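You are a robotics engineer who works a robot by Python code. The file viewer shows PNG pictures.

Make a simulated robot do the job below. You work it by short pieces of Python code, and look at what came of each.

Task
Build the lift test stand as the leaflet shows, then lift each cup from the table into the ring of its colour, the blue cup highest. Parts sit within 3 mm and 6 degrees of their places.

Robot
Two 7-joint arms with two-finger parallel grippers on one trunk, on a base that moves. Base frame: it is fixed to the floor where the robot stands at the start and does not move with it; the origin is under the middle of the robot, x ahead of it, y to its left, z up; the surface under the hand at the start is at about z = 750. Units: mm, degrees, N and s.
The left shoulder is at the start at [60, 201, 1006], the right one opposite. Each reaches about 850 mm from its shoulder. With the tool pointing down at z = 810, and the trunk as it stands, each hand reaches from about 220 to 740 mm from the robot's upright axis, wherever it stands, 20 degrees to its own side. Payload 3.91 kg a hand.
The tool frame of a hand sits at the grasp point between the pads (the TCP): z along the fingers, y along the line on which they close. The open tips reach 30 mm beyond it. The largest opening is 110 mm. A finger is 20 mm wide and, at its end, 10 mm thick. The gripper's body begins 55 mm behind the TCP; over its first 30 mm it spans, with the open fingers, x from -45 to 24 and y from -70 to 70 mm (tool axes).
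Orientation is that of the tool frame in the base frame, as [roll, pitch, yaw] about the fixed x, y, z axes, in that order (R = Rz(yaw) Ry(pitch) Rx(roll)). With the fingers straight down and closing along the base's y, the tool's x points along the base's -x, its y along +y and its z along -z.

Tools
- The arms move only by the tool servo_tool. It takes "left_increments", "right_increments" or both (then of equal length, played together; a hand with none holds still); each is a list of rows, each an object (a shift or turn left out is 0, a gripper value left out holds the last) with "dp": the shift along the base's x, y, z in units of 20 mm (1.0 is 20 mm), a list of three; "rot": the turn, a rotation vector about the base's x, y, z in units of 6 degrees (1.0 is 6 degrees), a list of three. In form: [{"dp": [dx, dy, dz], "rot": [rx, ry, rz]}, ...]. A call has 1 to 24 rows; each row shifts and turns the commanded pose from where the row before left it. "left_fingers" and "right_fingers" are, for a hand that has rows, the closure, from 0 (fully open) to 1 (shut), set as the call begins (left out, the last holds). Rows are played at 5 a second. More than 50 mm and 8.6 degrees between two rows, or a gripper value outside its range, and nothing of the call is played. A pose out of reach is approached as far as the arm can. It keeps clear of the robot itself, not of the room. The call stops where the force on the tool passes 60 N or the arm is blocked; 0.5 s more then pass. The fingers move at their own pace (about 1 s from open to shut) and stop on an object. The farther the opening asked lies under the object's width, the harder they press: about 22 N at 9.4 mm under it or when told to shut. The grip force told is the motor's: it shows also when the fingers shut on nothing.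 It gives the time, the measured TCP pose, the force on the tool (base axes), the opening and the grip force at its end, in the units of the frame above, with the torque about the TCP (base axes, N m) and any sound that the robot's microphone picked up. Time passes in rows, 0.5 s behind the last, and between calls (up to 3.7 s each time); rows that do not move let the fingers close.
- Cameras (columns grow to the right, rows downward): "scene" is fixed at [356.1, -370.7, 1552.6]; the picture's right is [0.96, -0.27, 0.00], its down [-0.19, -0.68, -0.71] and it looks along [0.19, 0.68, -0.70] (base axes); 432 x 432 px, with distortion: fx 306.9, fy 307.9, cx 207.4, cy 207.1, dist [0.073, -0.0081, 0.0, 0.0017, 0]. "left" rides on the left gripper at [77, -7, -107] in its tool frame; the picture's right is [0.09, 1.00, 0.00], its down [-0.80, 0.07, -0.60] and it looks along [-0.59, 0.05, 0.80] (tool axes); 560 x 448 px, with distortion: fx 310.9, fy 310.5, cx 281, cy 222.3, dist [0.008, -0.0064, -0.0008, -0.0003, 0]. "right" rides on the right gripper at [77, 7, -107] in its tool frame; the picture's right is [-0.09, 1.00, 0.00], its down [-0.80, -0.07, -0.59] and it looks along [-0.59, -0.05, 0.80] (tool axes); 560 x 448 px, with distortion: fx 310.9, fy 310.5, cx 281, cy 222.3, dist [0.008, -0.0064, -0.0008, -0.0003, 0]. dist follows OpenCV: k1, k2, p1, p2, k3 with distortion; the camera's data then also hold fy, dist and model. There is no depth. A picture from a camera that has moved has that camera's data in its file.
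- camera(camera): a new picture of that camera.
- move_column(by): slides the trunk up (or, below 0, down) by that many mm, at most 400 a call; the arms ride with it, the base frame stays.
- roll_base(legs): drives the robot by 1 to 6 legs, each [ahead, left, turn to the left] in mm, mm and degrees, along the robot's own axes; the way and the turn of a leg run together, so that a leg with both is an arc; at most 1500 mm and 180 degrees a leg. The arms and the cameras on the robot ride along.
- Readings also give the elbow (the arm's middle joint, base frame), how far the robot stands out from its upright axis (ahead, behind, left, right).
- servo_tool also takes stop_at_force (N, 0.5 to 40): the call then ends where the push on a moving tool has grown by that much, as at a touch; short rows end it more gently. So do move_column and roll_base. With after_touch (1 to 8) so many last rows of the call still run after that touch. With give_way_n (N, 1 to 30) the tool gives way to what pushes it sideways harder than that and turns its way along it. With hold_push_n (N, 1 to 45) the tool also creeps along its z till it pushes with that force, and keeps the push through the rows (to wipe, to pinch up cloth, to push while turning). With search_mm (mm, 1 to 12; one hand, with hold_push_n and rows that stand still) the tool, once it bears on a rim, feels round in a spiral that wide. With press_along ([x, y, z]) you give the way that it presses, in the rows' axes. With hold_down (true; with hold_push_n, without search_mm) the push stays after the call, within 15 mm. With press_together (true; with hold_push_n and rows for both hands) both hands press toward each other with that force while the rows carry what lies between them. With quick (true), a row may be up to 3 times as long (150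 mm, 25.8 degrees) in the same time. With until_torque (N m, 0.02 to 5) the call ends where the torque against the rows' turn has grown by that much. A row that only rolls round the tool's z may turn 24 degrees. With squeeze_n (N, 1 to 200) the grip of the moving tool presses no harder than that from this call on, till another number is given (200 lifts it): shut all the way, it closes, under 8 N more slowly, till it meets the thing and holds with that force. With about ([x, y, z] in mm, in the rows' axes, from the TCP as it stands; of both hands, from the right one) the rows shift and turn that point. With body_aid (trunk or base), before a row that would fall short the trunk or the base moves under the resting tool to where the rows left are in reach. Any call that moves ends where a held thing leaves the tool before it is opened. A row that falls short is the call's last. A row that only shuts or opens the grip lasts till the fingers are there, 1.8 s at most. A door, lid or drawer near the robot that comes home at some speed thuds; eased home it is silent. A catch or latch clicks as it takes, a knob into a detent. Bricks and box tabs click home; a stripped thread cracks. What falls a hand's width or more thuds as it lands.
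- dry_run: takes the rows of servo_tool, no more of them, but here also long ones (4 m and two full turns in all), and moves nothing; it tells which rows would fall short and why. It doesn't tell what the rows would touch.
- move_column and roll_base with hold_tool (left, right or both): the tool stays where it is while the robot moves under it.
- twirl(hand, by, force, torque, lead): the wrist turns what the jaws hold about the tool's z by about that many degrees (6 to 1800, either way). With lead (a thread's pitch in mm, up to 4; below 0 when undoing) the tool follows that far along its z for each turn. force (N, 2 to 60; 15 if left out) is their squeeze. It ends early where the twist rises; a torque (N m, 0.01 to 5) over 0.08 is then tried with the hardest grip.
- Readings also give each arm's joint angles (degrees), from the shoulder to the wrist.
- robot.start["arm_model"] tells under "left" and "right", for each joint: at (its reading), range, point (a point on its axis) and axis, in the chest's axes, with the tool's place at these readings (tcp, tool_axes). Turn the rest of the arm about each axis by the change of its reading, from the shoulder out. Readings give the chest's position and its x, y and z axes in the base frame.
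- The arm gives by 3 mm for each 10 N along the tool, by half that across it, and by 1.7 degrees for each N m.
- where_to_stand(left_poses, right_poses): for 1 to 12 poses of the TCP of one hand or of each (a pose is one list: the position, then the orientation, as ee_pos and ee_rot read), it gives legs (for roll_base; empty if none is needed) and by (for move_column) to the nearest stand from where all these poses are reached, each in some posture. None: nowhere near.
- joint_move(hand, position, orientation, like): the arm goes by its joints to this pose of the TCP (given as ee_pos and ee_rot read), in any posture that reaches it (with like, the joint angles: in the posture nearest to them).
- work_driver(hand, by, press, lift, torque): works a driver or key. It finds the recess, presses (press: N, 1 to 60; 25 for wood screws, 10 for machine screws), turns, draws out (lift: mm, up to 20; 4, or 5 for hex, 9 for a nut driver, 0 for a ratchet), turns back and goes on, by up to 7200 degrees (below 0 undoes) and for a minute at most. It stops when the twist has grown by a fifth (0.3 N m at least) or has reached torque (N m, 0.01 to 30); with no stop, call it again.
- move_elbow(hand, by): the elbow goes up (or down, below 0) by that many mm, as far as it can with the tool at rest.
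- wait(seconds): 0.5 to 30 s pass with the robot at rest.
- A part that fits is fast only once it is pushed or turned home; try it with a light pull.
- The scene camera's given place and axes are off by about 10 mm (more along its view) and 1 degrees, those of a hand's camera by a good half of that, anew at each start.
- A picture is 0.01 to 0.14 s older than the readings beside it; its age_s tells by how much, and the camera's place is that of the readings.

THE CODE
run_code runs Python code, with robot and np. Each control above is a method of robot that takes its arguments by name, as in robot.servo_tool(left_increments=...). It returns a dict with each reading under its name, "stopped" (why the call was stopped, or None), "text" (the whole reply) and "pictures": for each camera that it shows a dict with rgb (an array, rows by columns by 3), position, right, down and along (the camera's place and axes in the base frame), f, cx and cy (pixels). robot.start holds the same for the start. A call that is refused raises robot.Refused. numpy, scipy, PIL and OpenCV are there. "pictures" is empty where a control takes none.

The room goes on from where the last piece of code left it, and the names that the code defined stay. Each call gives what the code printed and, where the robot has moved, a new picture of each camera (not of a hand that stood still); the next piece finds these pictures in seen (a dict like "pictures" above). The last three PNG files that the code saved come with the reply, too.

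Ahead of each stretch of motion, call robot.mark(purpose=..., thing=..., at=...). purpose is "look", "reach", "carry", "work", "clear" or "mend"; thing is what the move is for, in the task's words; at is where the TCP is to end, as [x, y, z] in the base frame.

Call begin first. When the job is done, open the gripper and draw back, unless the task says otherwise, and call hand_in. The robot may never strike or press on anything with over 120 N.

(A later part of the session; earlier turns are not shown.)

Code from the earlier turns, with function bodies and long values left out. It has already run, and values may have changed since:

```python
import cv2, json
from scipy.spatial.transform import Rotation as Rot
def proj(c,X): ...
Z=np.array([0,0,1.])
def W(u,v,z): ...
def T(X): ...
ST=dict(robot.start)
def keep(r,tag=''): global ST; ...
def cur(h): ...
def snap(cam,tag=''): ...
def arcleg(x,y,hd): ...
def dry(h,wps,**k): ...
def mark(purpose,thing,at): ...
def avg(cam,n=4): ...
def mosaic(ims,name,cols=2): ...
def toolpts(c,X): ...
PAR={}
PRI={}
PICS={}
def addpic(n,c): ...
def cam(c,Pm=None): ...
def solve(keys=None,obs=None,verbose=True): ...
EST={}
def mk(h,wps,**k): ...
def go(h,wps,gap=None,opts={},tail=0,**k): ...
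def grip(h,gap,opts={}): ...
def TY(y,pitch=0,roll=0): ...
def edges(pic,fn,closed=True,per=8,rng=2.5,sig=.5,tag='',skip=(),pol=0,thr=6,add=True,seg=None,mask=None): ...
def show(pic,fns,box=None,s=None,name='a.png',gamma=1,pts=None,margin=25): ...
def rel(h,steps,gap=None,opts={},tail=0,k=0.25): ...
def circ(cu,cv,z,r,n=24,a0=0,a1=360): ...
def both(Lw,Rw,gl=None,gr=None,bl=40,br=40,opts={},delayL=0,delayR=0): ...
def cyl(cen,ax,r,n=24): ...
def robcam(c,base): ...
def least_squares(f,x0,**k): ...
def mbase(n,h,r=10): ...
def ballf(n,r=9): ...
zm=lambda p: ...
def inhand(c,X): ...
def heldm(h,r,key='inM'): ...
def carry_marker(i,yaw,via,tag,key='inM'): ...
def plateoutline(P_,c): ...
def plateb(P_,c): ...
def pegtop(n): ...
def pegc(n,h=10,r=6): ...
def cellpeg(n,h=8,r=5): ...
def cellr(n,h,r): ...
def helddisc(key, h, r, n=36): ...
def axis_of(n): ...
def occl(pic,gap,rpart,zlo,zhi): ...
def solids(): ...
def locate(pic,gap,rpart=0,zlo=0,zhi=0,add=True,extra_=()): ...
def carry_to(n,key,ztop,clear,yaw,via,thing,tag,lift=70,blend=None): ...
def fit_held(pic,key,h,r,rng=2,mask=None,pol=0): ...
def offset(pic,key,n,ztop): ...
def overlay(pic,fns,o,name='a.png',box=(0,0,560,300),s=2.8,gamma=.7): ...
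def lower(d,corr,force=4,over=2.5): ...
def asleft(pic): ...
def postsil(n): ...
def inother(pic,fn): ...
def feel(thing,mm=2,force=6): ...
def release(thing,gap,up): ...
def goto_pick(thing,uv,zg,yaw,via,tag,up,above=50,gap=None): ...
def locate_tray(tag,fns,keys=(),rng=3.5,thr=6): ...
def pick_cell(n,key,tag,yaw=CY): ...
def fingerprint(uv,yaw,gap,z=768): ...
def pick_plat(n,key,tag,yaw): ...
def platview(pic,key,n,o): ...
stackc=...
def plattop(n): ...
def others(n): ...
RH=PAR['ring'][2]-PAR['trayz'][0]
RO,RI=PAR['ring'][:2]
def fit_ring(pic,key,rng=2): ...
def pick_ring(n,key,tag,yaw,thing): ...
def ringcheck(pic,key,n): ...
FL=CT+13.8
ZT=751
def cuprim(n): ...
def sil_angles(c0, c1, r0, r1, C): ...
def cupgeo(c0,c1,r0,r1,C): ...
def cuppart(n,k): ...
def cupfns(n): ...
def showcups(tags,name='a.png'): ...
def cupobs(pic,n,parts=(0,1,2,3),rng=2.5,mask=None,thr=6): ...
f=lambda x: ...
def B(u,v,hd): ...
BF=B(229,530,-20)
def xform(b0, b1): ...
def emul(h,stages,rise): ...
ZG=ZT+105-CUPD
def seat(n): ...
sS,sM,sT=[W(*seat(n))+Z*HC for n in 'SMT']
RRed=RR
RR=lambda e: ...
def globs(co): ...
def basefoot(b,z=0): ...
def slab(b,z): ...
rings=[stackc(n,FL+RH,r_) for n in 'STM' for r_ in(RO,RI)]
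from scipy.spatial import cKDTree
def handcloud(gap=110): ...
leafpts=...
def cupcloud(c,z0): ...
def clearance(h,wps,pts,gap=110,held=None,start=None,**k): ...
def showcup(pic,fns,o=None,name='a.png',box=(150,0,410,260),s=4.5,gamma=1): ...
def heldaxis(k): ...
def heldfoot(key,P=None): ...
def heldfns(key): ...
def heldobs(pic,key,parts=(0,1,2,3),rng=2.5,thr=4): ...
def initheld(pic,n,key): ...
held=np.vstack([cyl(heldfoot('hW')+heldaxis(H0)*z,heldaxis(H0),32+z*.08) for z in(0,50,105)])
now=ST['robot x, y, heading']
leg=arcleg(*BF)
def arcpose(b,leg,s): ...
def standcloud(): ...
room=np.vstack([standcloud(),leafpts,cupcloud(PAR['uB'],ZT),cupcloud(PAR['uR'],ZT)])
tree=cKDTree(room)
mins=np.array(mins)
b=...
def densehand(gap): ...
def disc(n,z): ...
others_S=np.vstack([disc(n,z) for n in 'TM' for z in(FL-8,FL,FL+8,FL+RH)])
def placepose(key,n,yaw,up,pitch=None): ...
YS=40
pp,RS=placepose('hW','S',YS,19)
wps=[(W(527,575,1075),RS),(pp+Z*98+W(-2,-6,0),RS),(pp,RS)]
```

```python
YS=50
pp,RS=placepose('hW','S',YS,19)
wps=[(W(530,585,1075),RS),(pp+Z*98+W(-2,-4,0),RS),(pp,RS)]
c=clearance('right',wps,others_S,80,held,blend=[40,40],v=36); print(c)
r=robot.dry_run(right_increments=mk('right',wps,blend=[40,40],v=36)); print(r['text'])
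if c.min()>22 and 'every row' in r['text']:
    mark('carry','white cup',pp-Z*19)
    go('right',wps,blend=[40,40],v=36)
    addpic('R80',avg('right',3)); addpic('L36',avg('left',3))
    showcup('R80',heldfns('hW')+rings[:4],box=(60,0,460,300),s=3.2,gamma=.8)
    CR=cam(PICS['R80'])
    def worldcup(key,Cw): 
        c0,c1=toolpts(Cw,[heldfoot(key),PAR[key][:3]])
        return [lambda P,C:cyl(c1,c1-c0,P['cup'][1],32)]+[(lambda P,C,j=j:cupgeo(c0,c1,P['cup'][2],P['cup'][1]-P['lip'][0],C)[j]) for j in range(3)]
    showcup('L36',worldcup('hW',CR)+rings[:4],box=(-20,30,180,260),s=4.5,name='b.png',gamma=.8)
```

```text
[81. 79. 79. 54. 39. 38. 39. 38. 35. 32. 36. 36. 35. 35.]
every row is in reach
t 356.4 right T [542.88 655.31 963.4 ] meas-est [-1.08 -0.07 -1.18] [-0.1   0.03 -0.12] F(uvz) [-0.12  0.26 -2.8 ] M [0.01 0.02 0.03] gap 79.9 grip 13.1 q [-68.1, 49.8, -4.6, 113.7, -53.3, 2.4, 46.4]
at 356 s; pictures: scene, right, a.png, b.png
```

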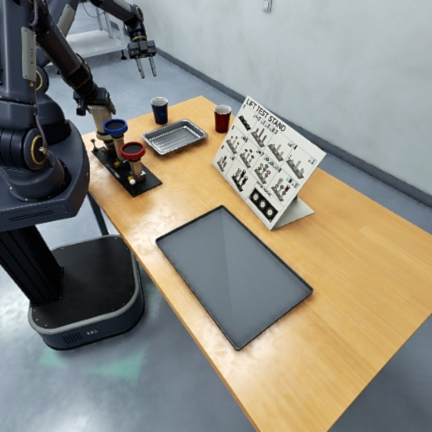

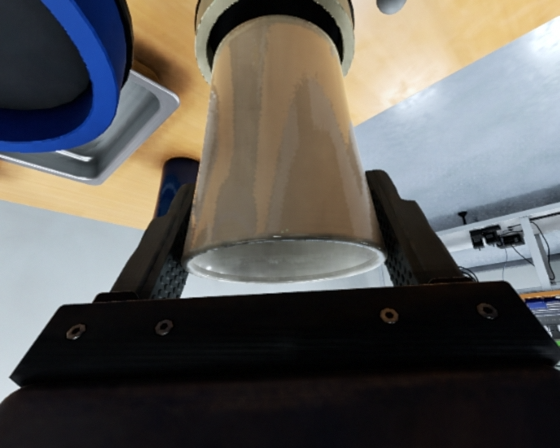

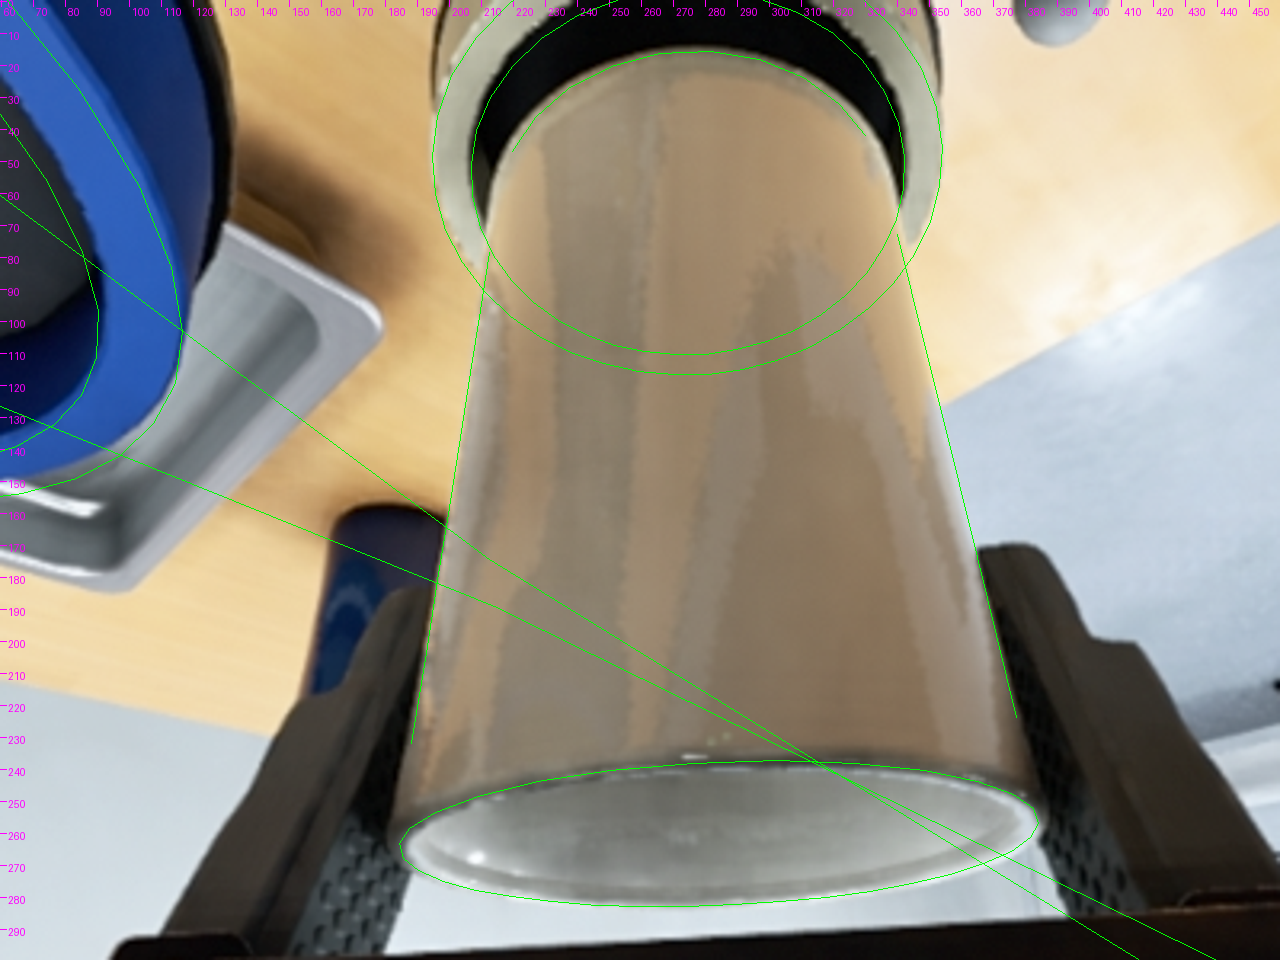

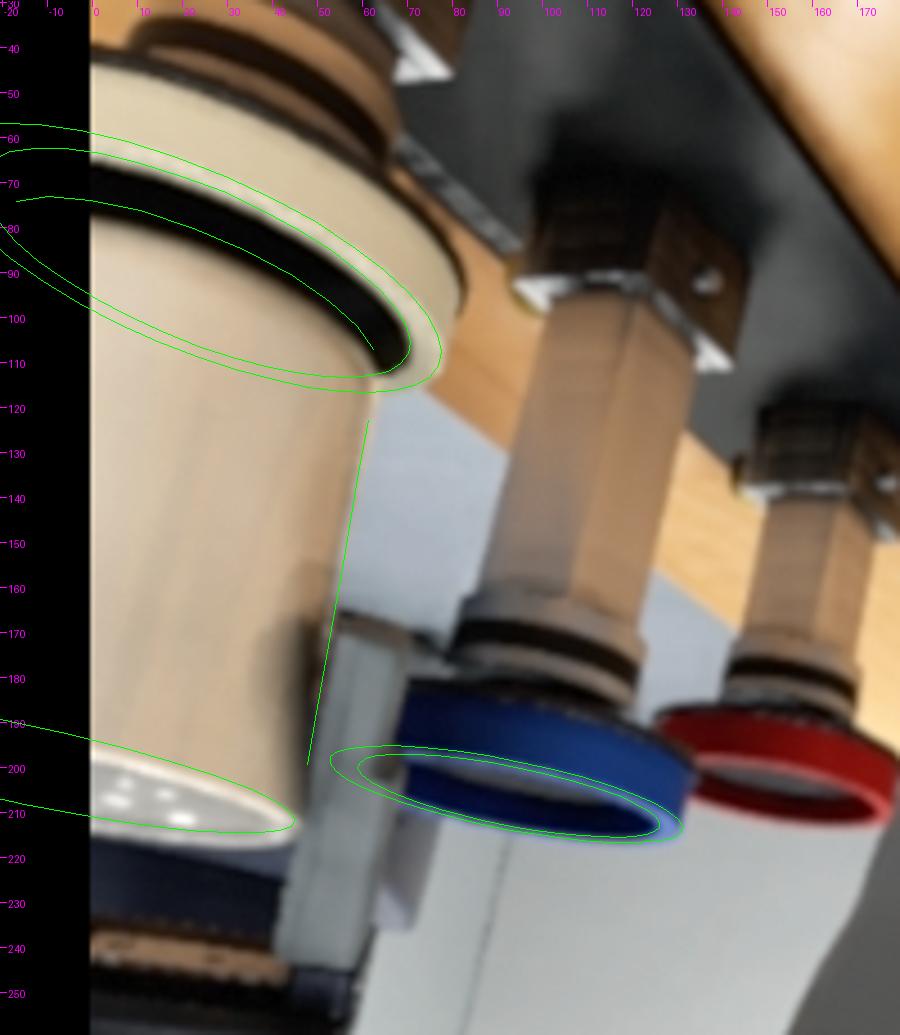

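```python
def cupmask(pic,key,gap=80,dil=7):
    C=cam(PICS[pic]); m=occl(pic,gap,0,0,0) if PICS[pic]['cam']=='right' else occlL(pic,gap)
    if key:
        k=PAR[key]; X=np.vstack([cyl(k[:3],heldaxis(k),40.6),cyl(heldfoot(key),heldaxis(k),32.2)])
        cv2.fillConvexPoly(m,cv2.convexHull(proj(C,toolpts(C,X)).round().astype(np.int32)),1)
    return cv2.dilate(m,np.ones((dil,dil),np.uint8))
def occlL(pic,gap):
    m=occl(pic,gap,0,0,0); cv2.fillPoly(m,[np.array([(0,280),(30,278),(500,305),(560,380),(560,448),(0,448)])],1); return m
def ringobs(pic,m,names,rng=2.5,thr=8):
    C=cam(PICS[pic]); o=[]
    for n,radii in names:
        for r_ in radii:
            f_=lambda P,c,n=n,r_=r_:circ(*axis_of(n)[:2],axis_of(n)[2]+FL+RH,r_,72)
            X=f_(PAR,C); good=((X-C['position'])@C['along']>40)&(np.abs(proj(C,X)-[280,220]).max(1)<330)
            sg=[(j,(j+1)%72) for j in range(72) if good[j] and good[(j+1)%72] and good[j-1]]
            if sg: o.append(edges(pic,f_,seg=sg,per=1,rng=rng,add=False,thr=thr,mask=lambda q:m[int(q[1]),int(q[0])]==0,tag=n+str(r_)))
    return [a for a in o if len(a['uv'])]
def cupcheck(pic,key,n,names,box=(130,0,430,300)):
    h=PICS[pic]['cam']
    for it in range(3):
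        oc=heldobs(pic,key,(1,2,3),rng=3 if it==0 else 2); solve([key],oc,verbose=it==2)
    m=cupmask(pic,key)
    for it in range(3):
        o=ringobs(pic,m,names,rng=3.5 if it==0 else 2); solve(['n_'+pic],o,verbose=2*(it==2))
    C=cam(PICS[pic]); ft_=T(toolpts(C,[heldfoot(key)]))[0]; d=seat(n)-ft_
    print('to go',d,'tilt',np.degrees(T(C['R']@heldaxis(PAR[key]))[:2]),'true-est',T(C['p']-EST[h][0]))
    showcup(pic,heldfns(key)+[stackc(n,FL+RH,RI),stackc(n,FL+RH,RO)],o+oc,box=box,s=4,gamma=.8); return d
PRI['hW']=(PAR['hW'].copy(),np.array([.6,.4,.6,.6,.6]))
PRI['n_R80']=(np.zeros(6),np.array([1.5,1.5,1.,.15,.15,.15]))
d=cupcheck('R80','hW','S',[('S',(RI,RO)),('T',(RI,))])
```

```text
hW [-11.18  -0.4  -12.31  33.84  -0.5 ] +- [0.33 0.13 0.49 0.28 0.15]
rms [('R80', 'hW2', 1.1)]
n_R80 [ 1.81 -0.07  1.08  0.44  0.23  0.27] +- [0.31 0.26 0.34 0.09 0.12 0.16]
rms []
to go [ -0.25  -0.53 -18.49] tilt [ 0.48 -0.1 ] true-est [0.72 0.08 1.09]
at 356 s; pictures: a.png
```

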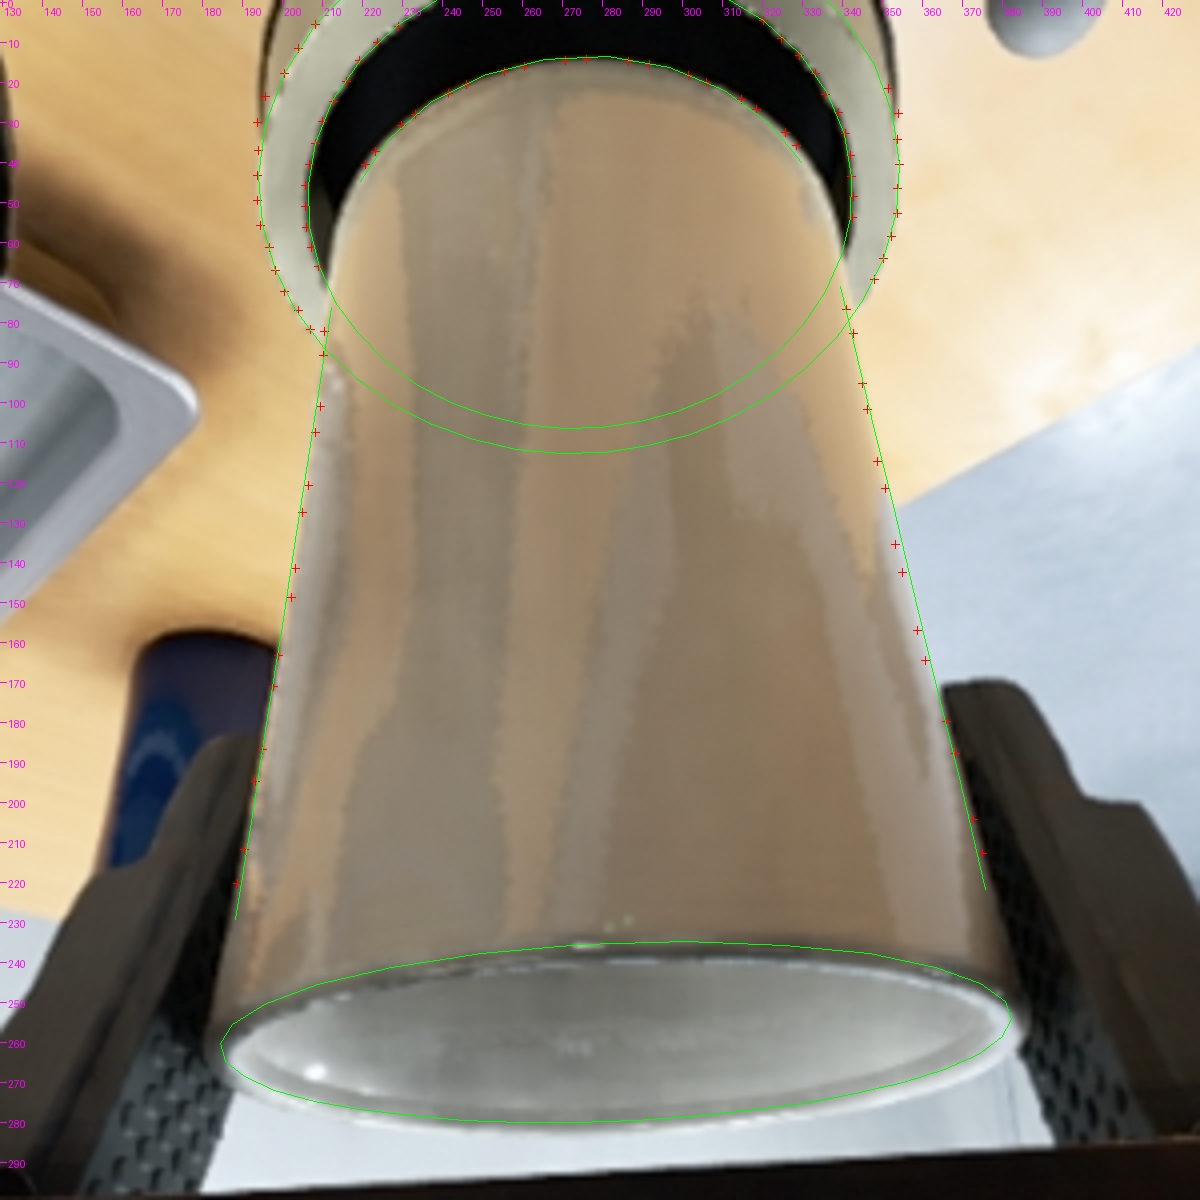

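```python
def lowerh(h,d,corr,force=4,over=3):
    H=-d[2]; steps=[(corr[0],corr[1],-3.)]; rest=H-3
    while rest>4: s=min(4.5,rest-2.5); steps.append((0,0,-s)); rest-=s
    n=int(np.ceil((rest+over)/1.3)); steps+=[(0,0,-(rest+over)/n)]*n
    z0_=cur(h)[0][2]; r=rel(h,steps,opts={'stop_at_force':force}); print('went down %.1f of %.1f'%(z0_-cur(h)[0][2],H)); return r
mark('carry','white cup',EST['right'][0]+W(*d))
r=lowerh('right',d,(-0.3,-0.4),force=4,over=3.5)
addpic('R81',avg('right',3)); addpic('L37',avg('left',3))
PRI['n_R81']=(np.zeros(6),np.array([1.5,1.5,1.,.3,.3,.3]))
d=cupcheck('R81','hW','S',[('S',(RI,RO)),('T',(RI,))])
showcup('L37',worldcup('hW',cam(PICS['R81']))+rings[:2],box=(-20,30,180,260),s=4.5,name='b.png',gamma=.8);
```

```text
["stopped in row 9 (right hand): the force on the tool changed by as much as was asked; the commanded pose now lies on the row's line, as far along as the tool got"]
STOP stopped in row 9 (right hand): the force on the tool changed by as much as was asked; the commanded pose now lies on the row's line, as far along as the tool got
t 358.9 right T [545.  654.4 945.9] meas-est [ 1.61 -0.56  3.61] [ 0.05  0.02 -0.04] F(uvz) [ 0.27 -0.42 -0.7 ] M [ 0.05 -0.02  0.  ] gap 79.9 grip 12.8 q [-72.4, 53.2, -10.4, 114.1, -51.8, -3.2, 47.1]
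went down 17.5 of 18.5
hW [-11.32  -0.39 -12.72  34.2   -0.7 ] +- [0.36 0.13 0.52 0.32 0.18]
rms [('R81', 'hW1', 1.0), ('R81', 'hW2', 1.2), ('R81', 'hW3', 1.1)]
n_R81 [ 0.27 -0.09 -1.6   0.33  0.1   0.65] +- [0.43 0.28 0.4  0.09 0.14 0.26]
rms []
to go [1.26 0.11 1.76] tilt [0.74 0.14] true-est [-1.5   0.9  -1.21]
at 359 s; pictures: scene, right, a.png, b.png
```

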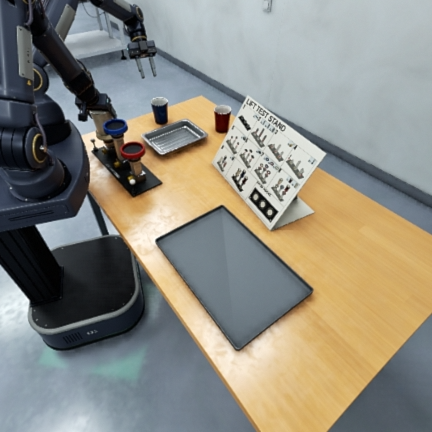

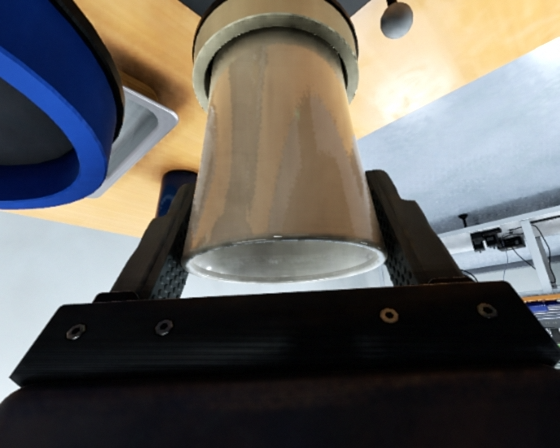

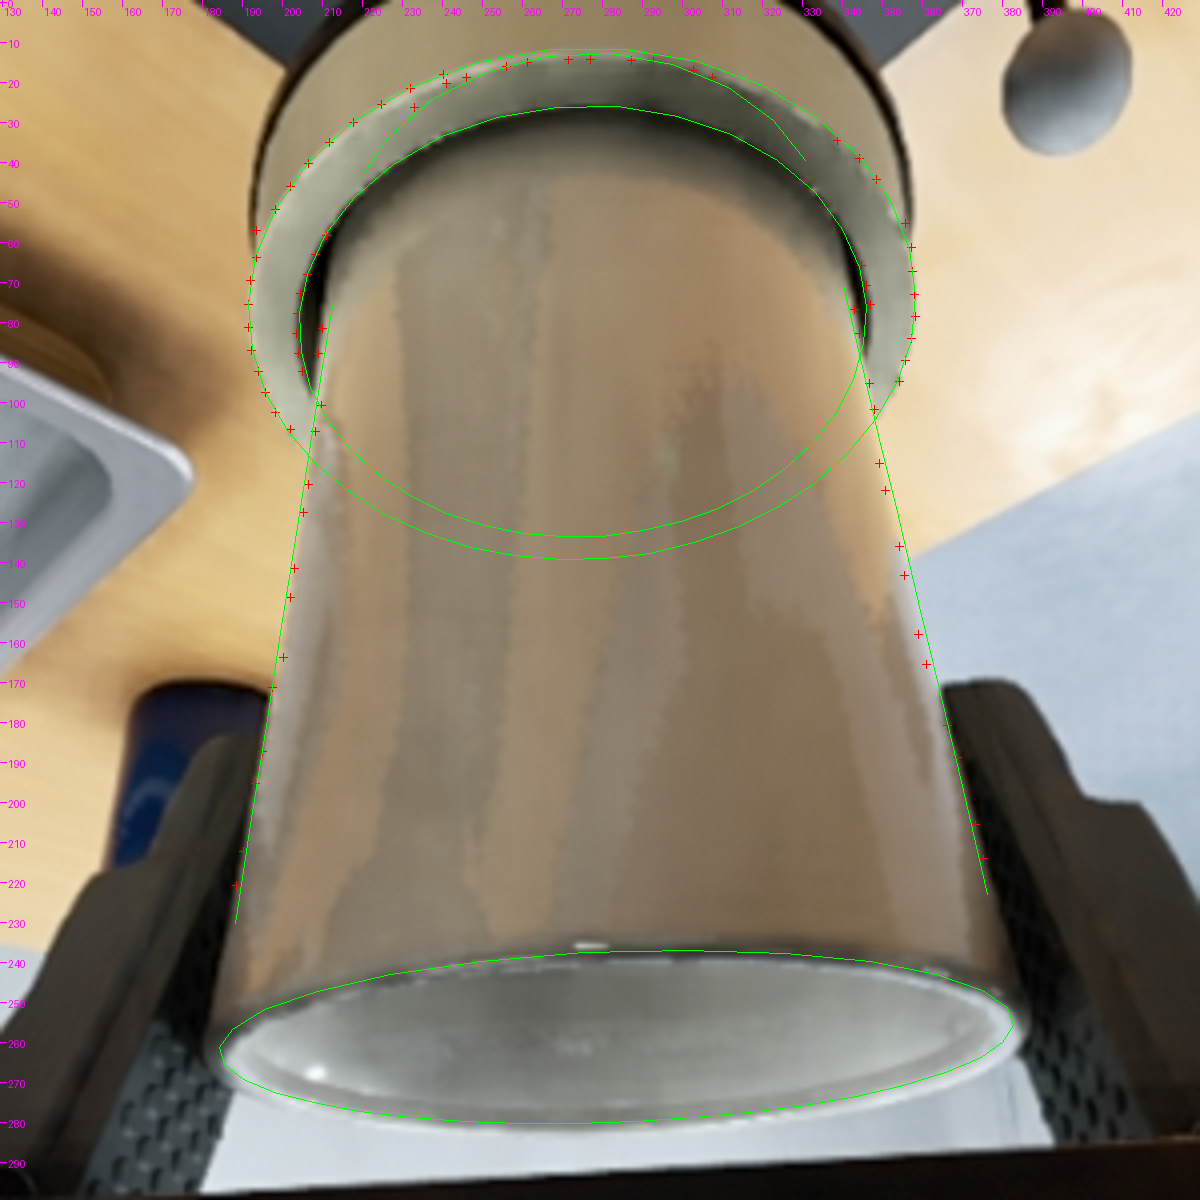

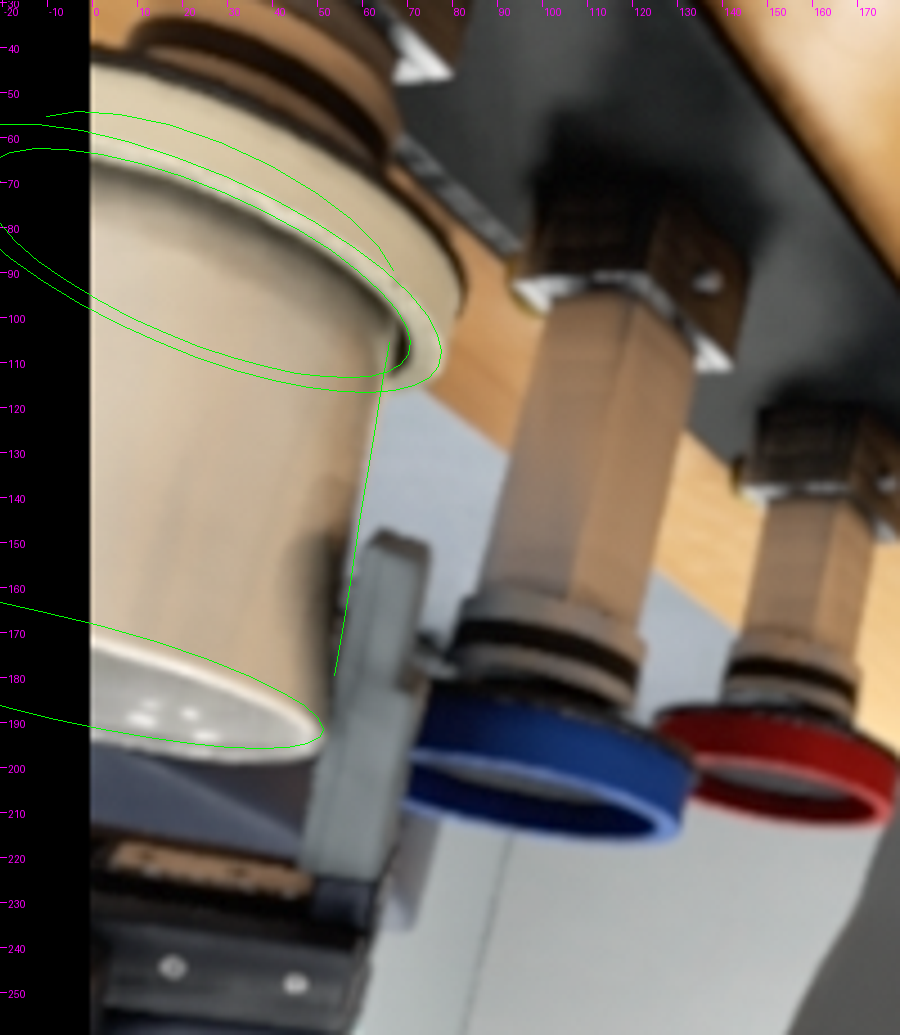

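```python
mark('clear','white cup',W(500,215,1030))
grip('right',93); EST['right']=(cur('right')[0],EST['right'][1])
addpic('R82',avg('right',2))
showcup('R82',[stackc('S',FL+RH,RI)],box=(130,0,430,300),s=3,gamma=.8,name='b.png')
old=PAR['uR'].copy()
for it in range(3):
    o=cupobs('L37','uR',(0,1,2,3),rng=3.5 if it==0 else 2)+cupobs('L32','uR',(0,2,3),rng=2)+cupobs('S10','uR',(1,2,3),rng=1.5); solve(['uR'],o,verbose=it==2)
for it in range(3):
    o=cupobs('L32','uB',rng=3.5 if it==0 else 2)+cupobs('L31','uB',rng=2)+cupobs('S10','uB',(1,2,3),rng=1.5); solve(['uB'],o,verbose=it==2)
showcups([('L37','uR'),('L32','uR'),('L32','uB')])
gR=W(*PAR['uR'],ZG); preR=gR-85*RRed[:,2]
p0,R0_=EST['right']
Rw=[(p0-75*R0_[:,2]+Z*18,R0_),(W(490,500,1075),TY(55,33)),(W(500,215,1030),TY(72,35))]
Lw=[(W(930,630,985),TY(-45,34)),(preR,RRed)]
whitecup=cupcloud(seat('S'),seat('S')[2])
print(clearance('right',Rw,np.vstack([others_S,whitecup]),93,blend=[40,60]))
print(clearance('left',Lw,np.vstack([leafpts,cupcloud(PAR['uB'],ZT),cupcloud(PAR['uR'],ZT)]),106,blend=80))
def bothrows(Lw,Rw,bl,br,delayL=0,delayR=0):
    n=max(len(mk('left',Lw,blend=bl))+delayL,len(mk('right',Rw,blend=br))+delayR); z=[{'dp':[0,0,0]}]
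    return z*delayL+mk('left',Lw,blend=bl,n=n-delayL),z*delayR+mk('right',Rw,blend=br,n=n-delayR)
a,b=bothrows(Lw,Rw,80,[40,60],delayL=3); print(len(a),robot.dry_run(left_increments=a,right_increments=b)['text'])
```

```text
t 359.6 right T [543.09 655.02 944.6 ] meas-est [-1.91  0.61 -1.3 ] [-0.08  0.06 -0.  ] F(uvz) [0.97 0.59 0.1 ] M [-0.02 -0.02  0.02] gap 93.0 grip 0.0 q [-72.4, 53.2, -10.3, 114.2, -51.8, -3.2, 47.1]
uR [1054.04  529.25] +- [0.16 0.2 ]
rms [('L37', 'uR2', 1.3), ('L32', 'uR2', 1.2), ('S10', 'uR3', 1.5)]
uB [863.04 769.88] +- [0.3  0.16]
rms [('L32', 'uB2', 1.3), ('L31', 'uB3', 1.2), ('S10', 'uB3', 1.5)]
[ 11.   8.  29.  59.  76.  87. 103. 116. 118. 124. 140. 157. 175. 182.]
[131. 128. 126. 126. 129. 133. 139. 144. 124.  96.  63.  40.  35.]
16 every row is in reach
at 360 s; pictures: scene, right, b.png, a.png
```

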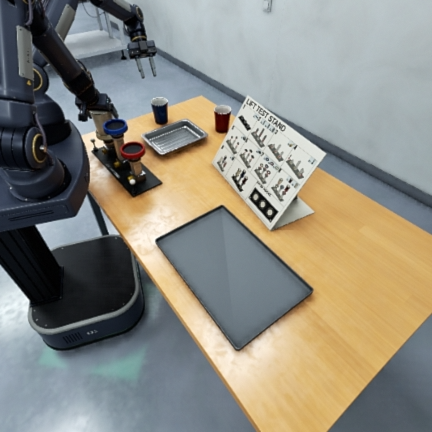

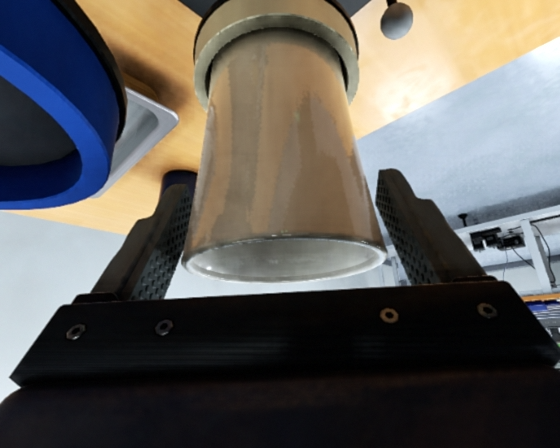

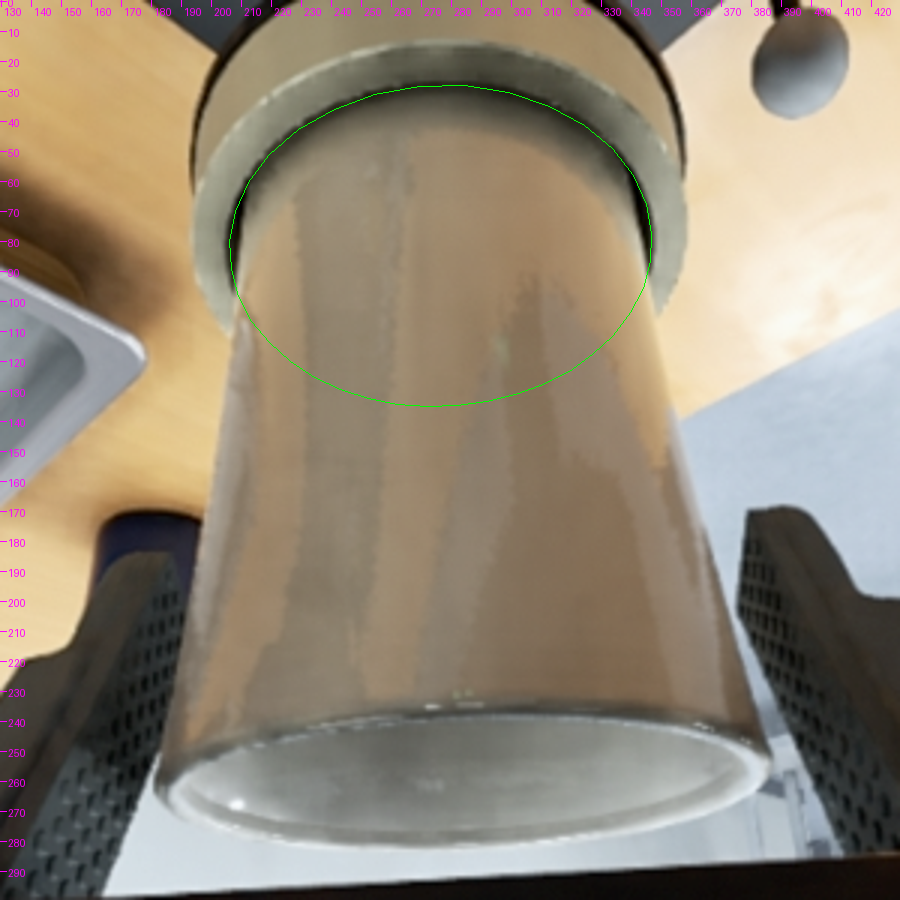

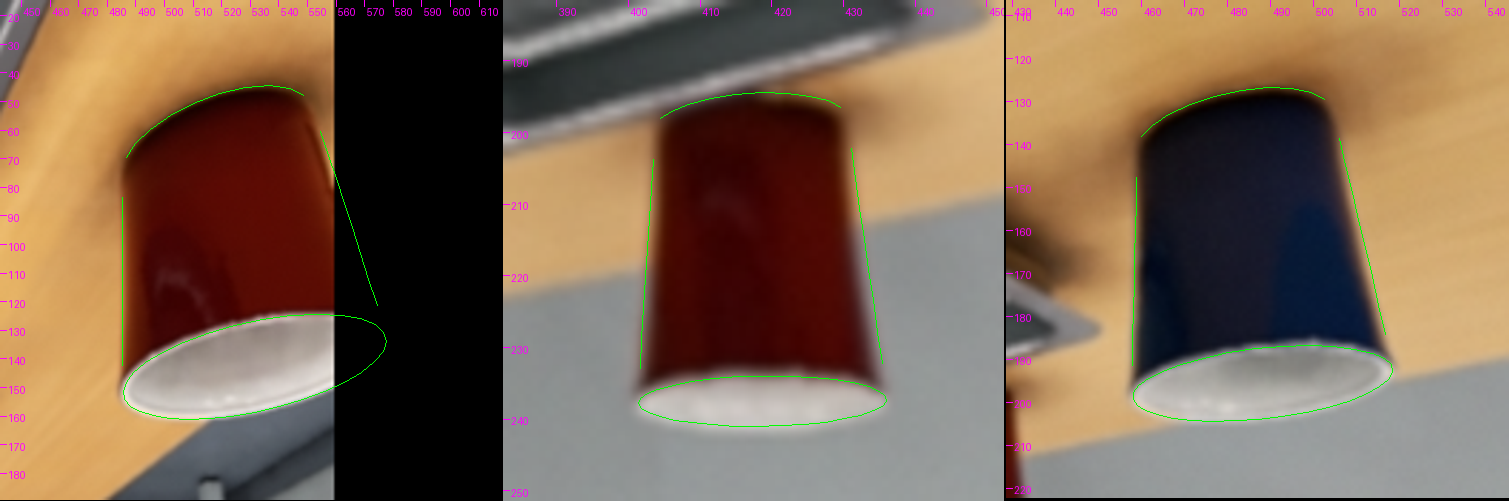

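```python
Rw=[(p0-80*R0_[:,2]+Z*24,R0_),(W(490,500,1080),TY(55,33)),(W(500,215,1030),TY(72,35))]
mark('reach','red cup',gR)
both(Lw,Rw,gl=106,bl=80,br=[32,60],delayL=3)
addpic('L38',avg('left',3)); addpic('R83',avg('right',3))
for it in range(4):
    o=cupobs('L38','uR',(0,2,3),rng=4 if it<2 else 2,thr=5); solve(['uR'],o,verbose=it==3)
showcup('L38',cupfns('uR'),o,box=(180,0,400,220),s=5);
print(T(np.array(ST['left_elbow'])))
```

```text
t 364.0 left T [1008.07  543.45  908.8 ] meas-est [-1.94 -0.1  -0.49] [ 0.09  0.29 -0.  ] F(uvz) [ 0.53 -0.31  0.  ] M [ 0.03 -0.02  0.05] gap 105.9 grip 0.1 q [-16.0, 72.5, -57.0, 61.3, 63.0, 33.6, -42.1]
t 364.0 right T [ 499.69  216.23 1029.9 ] meas-est [-0.31  1.23 -0.1 ] [-0.   0.  -0.1] F(uvz) [ 0.3  -0.33 -0.2 ] M [ 0.05 -0.02 -0.03] gap 93.0 grip 0.0 q [64.6, 22.3, 60.6, 117.3, -5.6, 54.1, -94.0]
uR [1055.37  529.32] +- [0.19 0.09]
rms []
[ 627.33  544.4  1229.7 ]
at 364 s; pictures: scene, right, left, a.png
```

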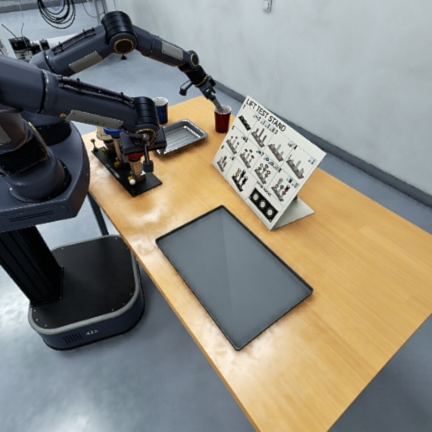

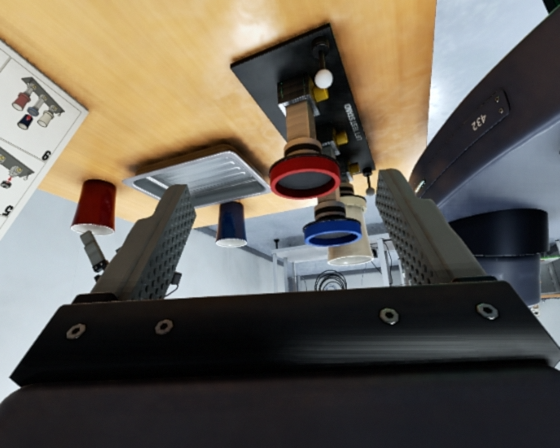

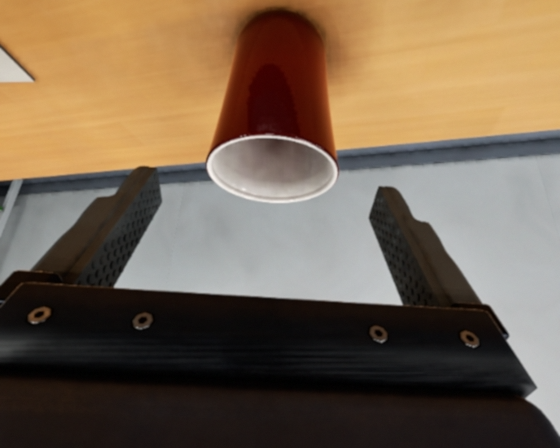

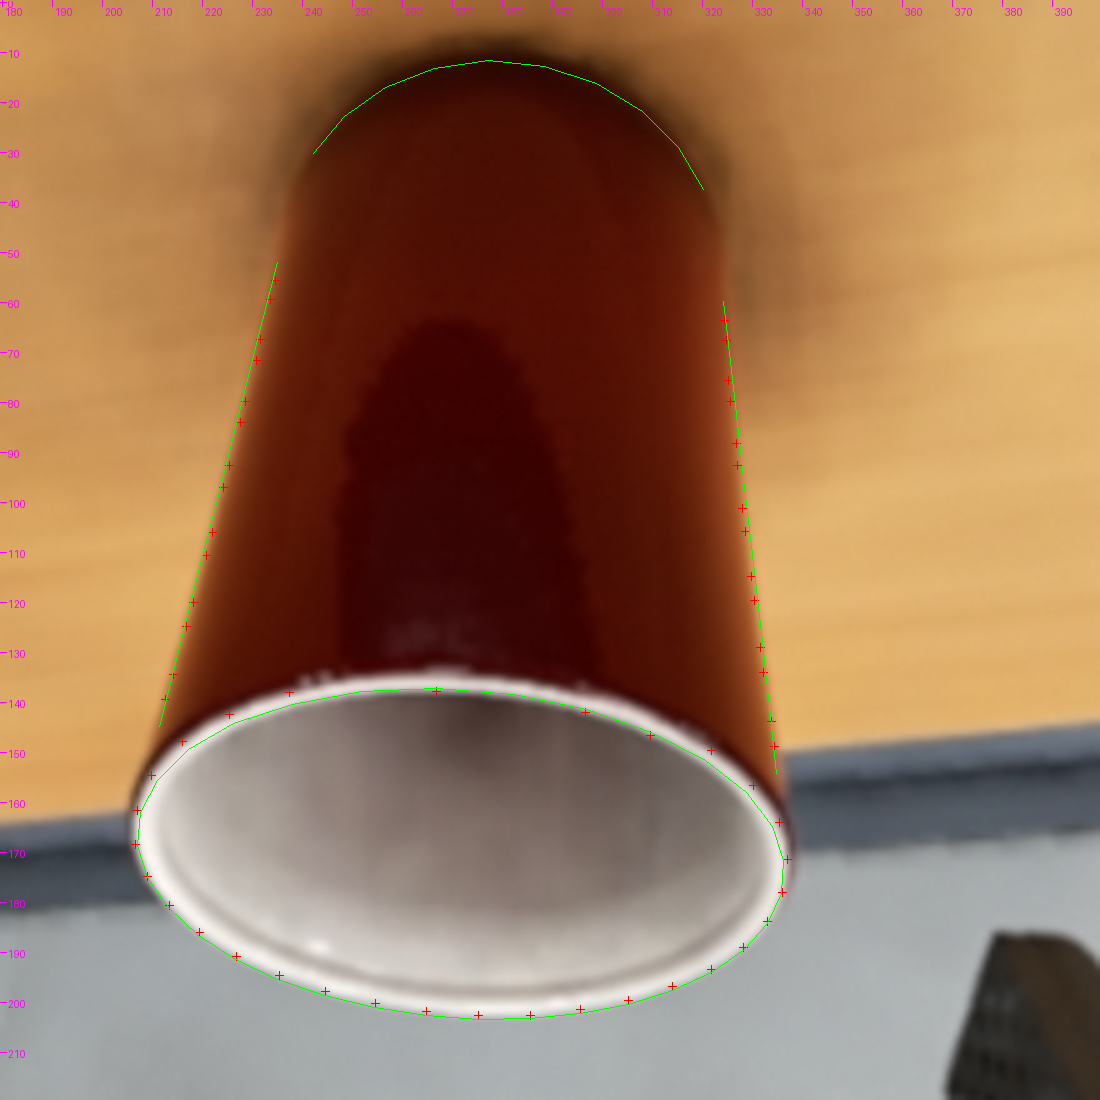

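```python
PAR['uR']=np.array([1054.3,529.6]); gR=W(*PAR['uR'],ZG); C=cam(PICS['L38']); print('true-est',T(C['p']-EST['left'][0]))
mark('reach','red cup',gR)
r=go('left',[(gR-55*RRed[:,2],RRed),(gR,RRed)],v=25,blend=15)
addpic('L39',avg('left',2)); C=cam(PICS['L39'])
k_=inhand(PICS['L39'],W(*PAR['uR'],ZT+105)); print(k_)
if not r['stopped'] and abs(k_[1])<3:
    grip('left',0,{'squeeze_n':14}); addpic('L40',avg('left',3)); initheld('L40','uR','hR')
    showcup('L40',heldfns('hR'),box=(130,0,430,300),s=4)
    print(T(np.array(ST['left_elbow'])),T(np.array(ST['right_elbow'])))
```

```text
true-est [-1.22 -0.96 -1.43]
t 365.6 left T [1052.56  527.93  838.1 ] meas-est [-1.74 -1.67  0.1 ] [-0.05  0.12 -0.05] F(uvz) [ 0.14 -0.48 -0.8 ] M [ 0.02 -0.01  0.01] gap 105.9 grip 0.1 q [-5.9, 85.7, -58.0, 39.3, 60.4, 35.2, -31.1]
[-10.9    2.06 -14.98]
t 367.2 left T [1052.87  529.31  836.7 ] meas-est [-1.    0.13 -1.32] [-0.07 -0.    0.06] F(uvz) [-0.56  1.07  0.3 ] M [0.01 0.03 0.01] gap 80.1 grip 12.5 q [-5.9, 85.7, -57.8, 39.4, 60.3, 35.0, -31.2]
[-11.39   0.   -15.94  33.06  -0.05] [-0.55 -0.   -0.84] [-0.55 -0.   -0.84]
[ 659.95  557.73 1142.2 ] [ 192.2    98.42 1357.8 ]
at 367 s; pictures: scene, left, a.png
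```

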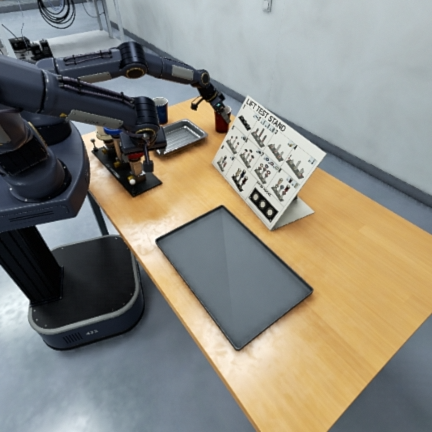

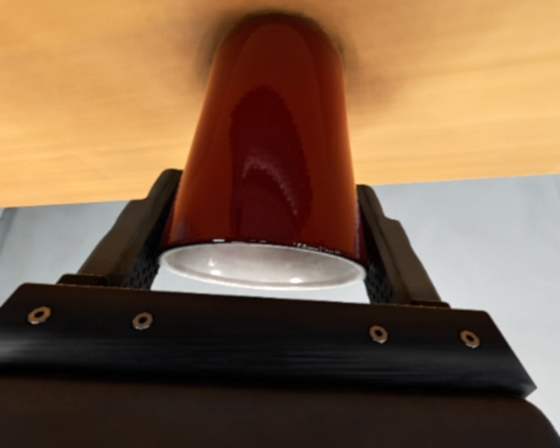

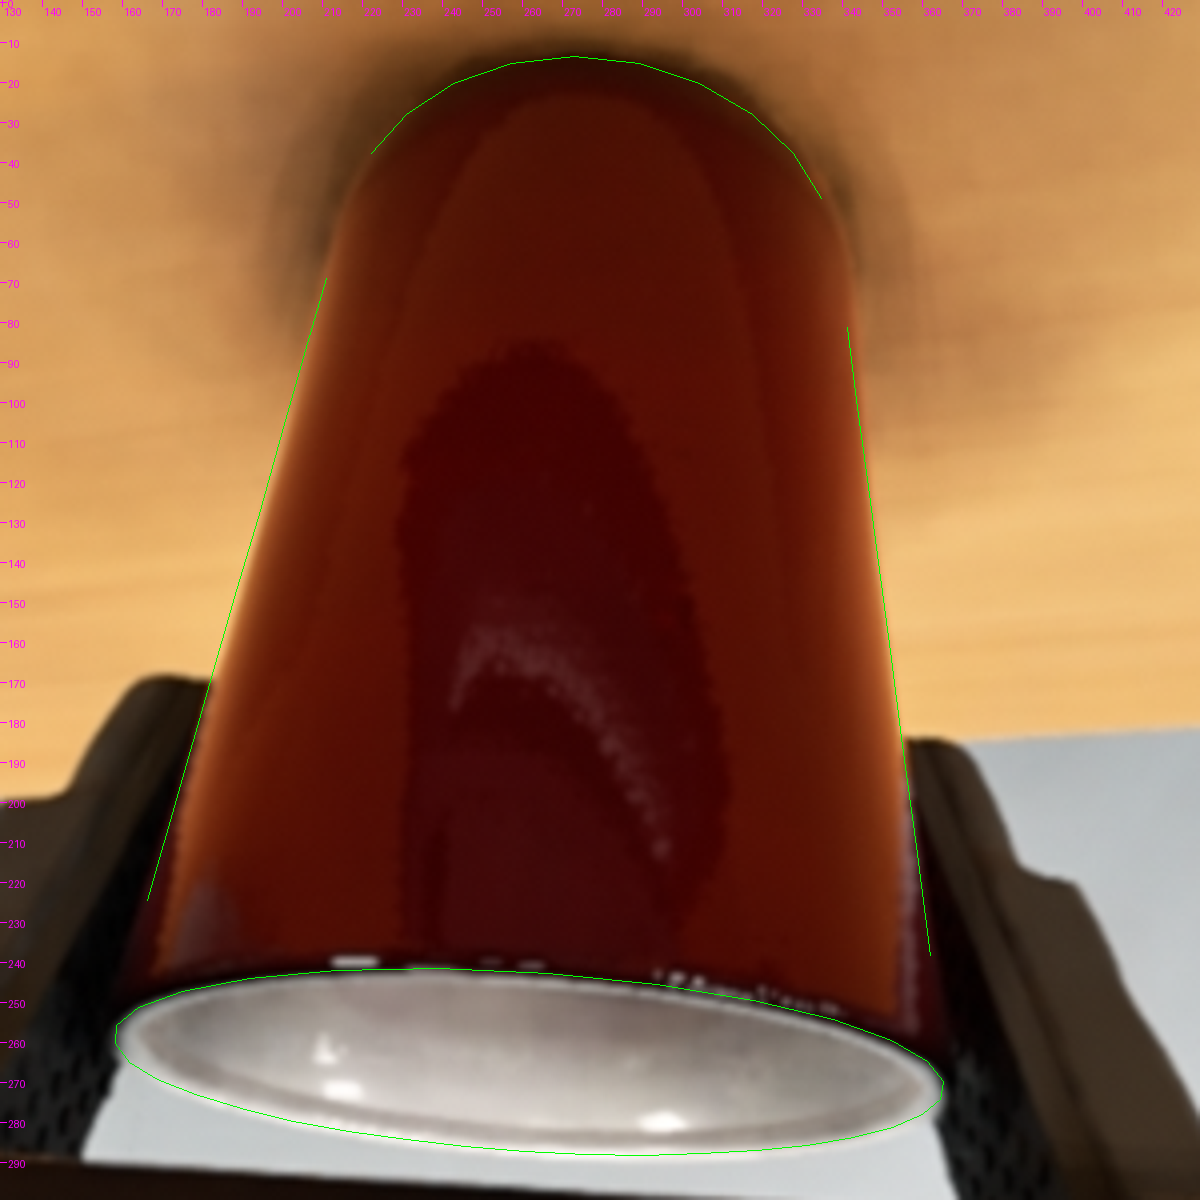

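```python
others_M=np.vstack([disc('T',z) for z in(FL-8,FL,FL+8,FL+RH)]+[whitecup,leafpts,cupcloud(PAR['uB'],ZT)])
rh=cur('right'); righthand=rh[0]+densehand(93)@rh[1].T
for y in(-40,-55,-70,-85):
    p,R=placepose('hR','M',y,0); print(y,T(p),cKDTree(others_M).query(p+densehand(93)@R.T)[0].min().round(1),cKDTree(righthand).query(p+densehand(93)@R.T)[0].min().round(1), np.linalg.norm(p-205*R[:,2]-W(354,698,1104)).round())
YM=-70; pp,RM=placepose('hR','M',YM,19); p0,R0_=EST['left']
heldR=np.vstack([cyl(heldfoot('hR')+heldaxis(PAR['hR'])*z,heldaxis(PAR['hR']),32+z*.08) for z in(0,50,105)])
pitchR=PAR['hR'][3]
wps=[(p0+W(-10,3,75),R0_),(W(760,470,1030),TY(-45,pitchR)),(pp+Z*42+W(8,0,0),RM),(pp,RM)]
print(clearance('left',wps,np.vstack([others_M,disc('M',FL+RH),circ(940,560,785,60)]),80,heldR,blend=[50,100,25],v=38))
rows=mk('left',wps,blend=[50,100,25],v=38); print(len(rows),robot.dry_run(left_increments=rows[:24])['text'])
```

```text
-40 [549.56 427.25 983.29] 39.1 130.1 233.0
-55 [549.72 427.4  983.29] 52.0 137.1 228.0
-70 [549.92 427.51 983.29] 53.3 144.8 234.0
-85 [550.14 427.56 983.29] 53.3 153.9 250.0
[ 34.  22.  38.  58.  72.  85.  99. 113. 130. 124. 111. 105.  89.  61.  46.  43.  40.  17.   9.]
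19 every row is in reach
at 367 s; pictures: scene
```

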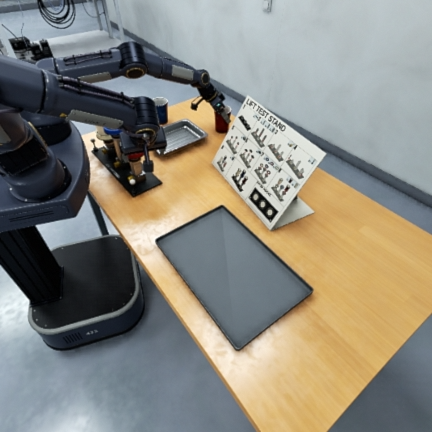

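```python
mark('carry','red cup',pp-Z*19)
go('left',wps,blend=[50,100,25],v=38)
addpic('L41',avg('left',3)); addpic('R84',avg('right',3))
PRI['hR']=(PAR['hR'].copy(),np.array([.6,.4,.6,.6,.6])); PRI['n_L41']=(np.zeros(6),np.array([1.5,1.5,1.,.3,.3,.3]))
d=cupcheck('L41','hR','M',[('M',(RI,RO)),('T',(RI,))])
showcup('R84',worldcup('hR',cam(PICS['L41']))+rings[4:],box=(240,130,380,290),s=6.5,name='b.png',gamma=.8);
print(T(np.array(ST['left_elbow'])))
```

```text
t 371.5 left T [ 549.12  427.39 1002.3 ] meas-est [-0.8  -0.12  0.01] [ 0.12 -0.45  0.17] F(uvz) [-0.48  0.72 -2.6 ] M [ 0.    0.   -0.01] gap 79.6 grip 13.1 q [-55.3, 21.8, -27.7, 137.7, 71.6, 4.6, -93.2]
hR [-11.85   0.12 -14.92  33.98  -0.21] +- [0.35 0.12 0.44 0.29 0.14]
rms [('L41', 'hR2', 0.8), ('L41', 'hR3', 1.0)]
n_L41 [ 0.16  0.69 -0.26 -0.09 -0.02  0.05] +- [0.67 0.66 0.55 0.22 0.22 0.28]
rms []
to go [ -0.35  -0.71 -18.64] tilt [-0.22 -0.87] true-est [-0.15 -0.03  0.21]
[ 427.03  681.98 1433.9 ]
at 371 s; pictures: scene, left, a.png, b.png
```

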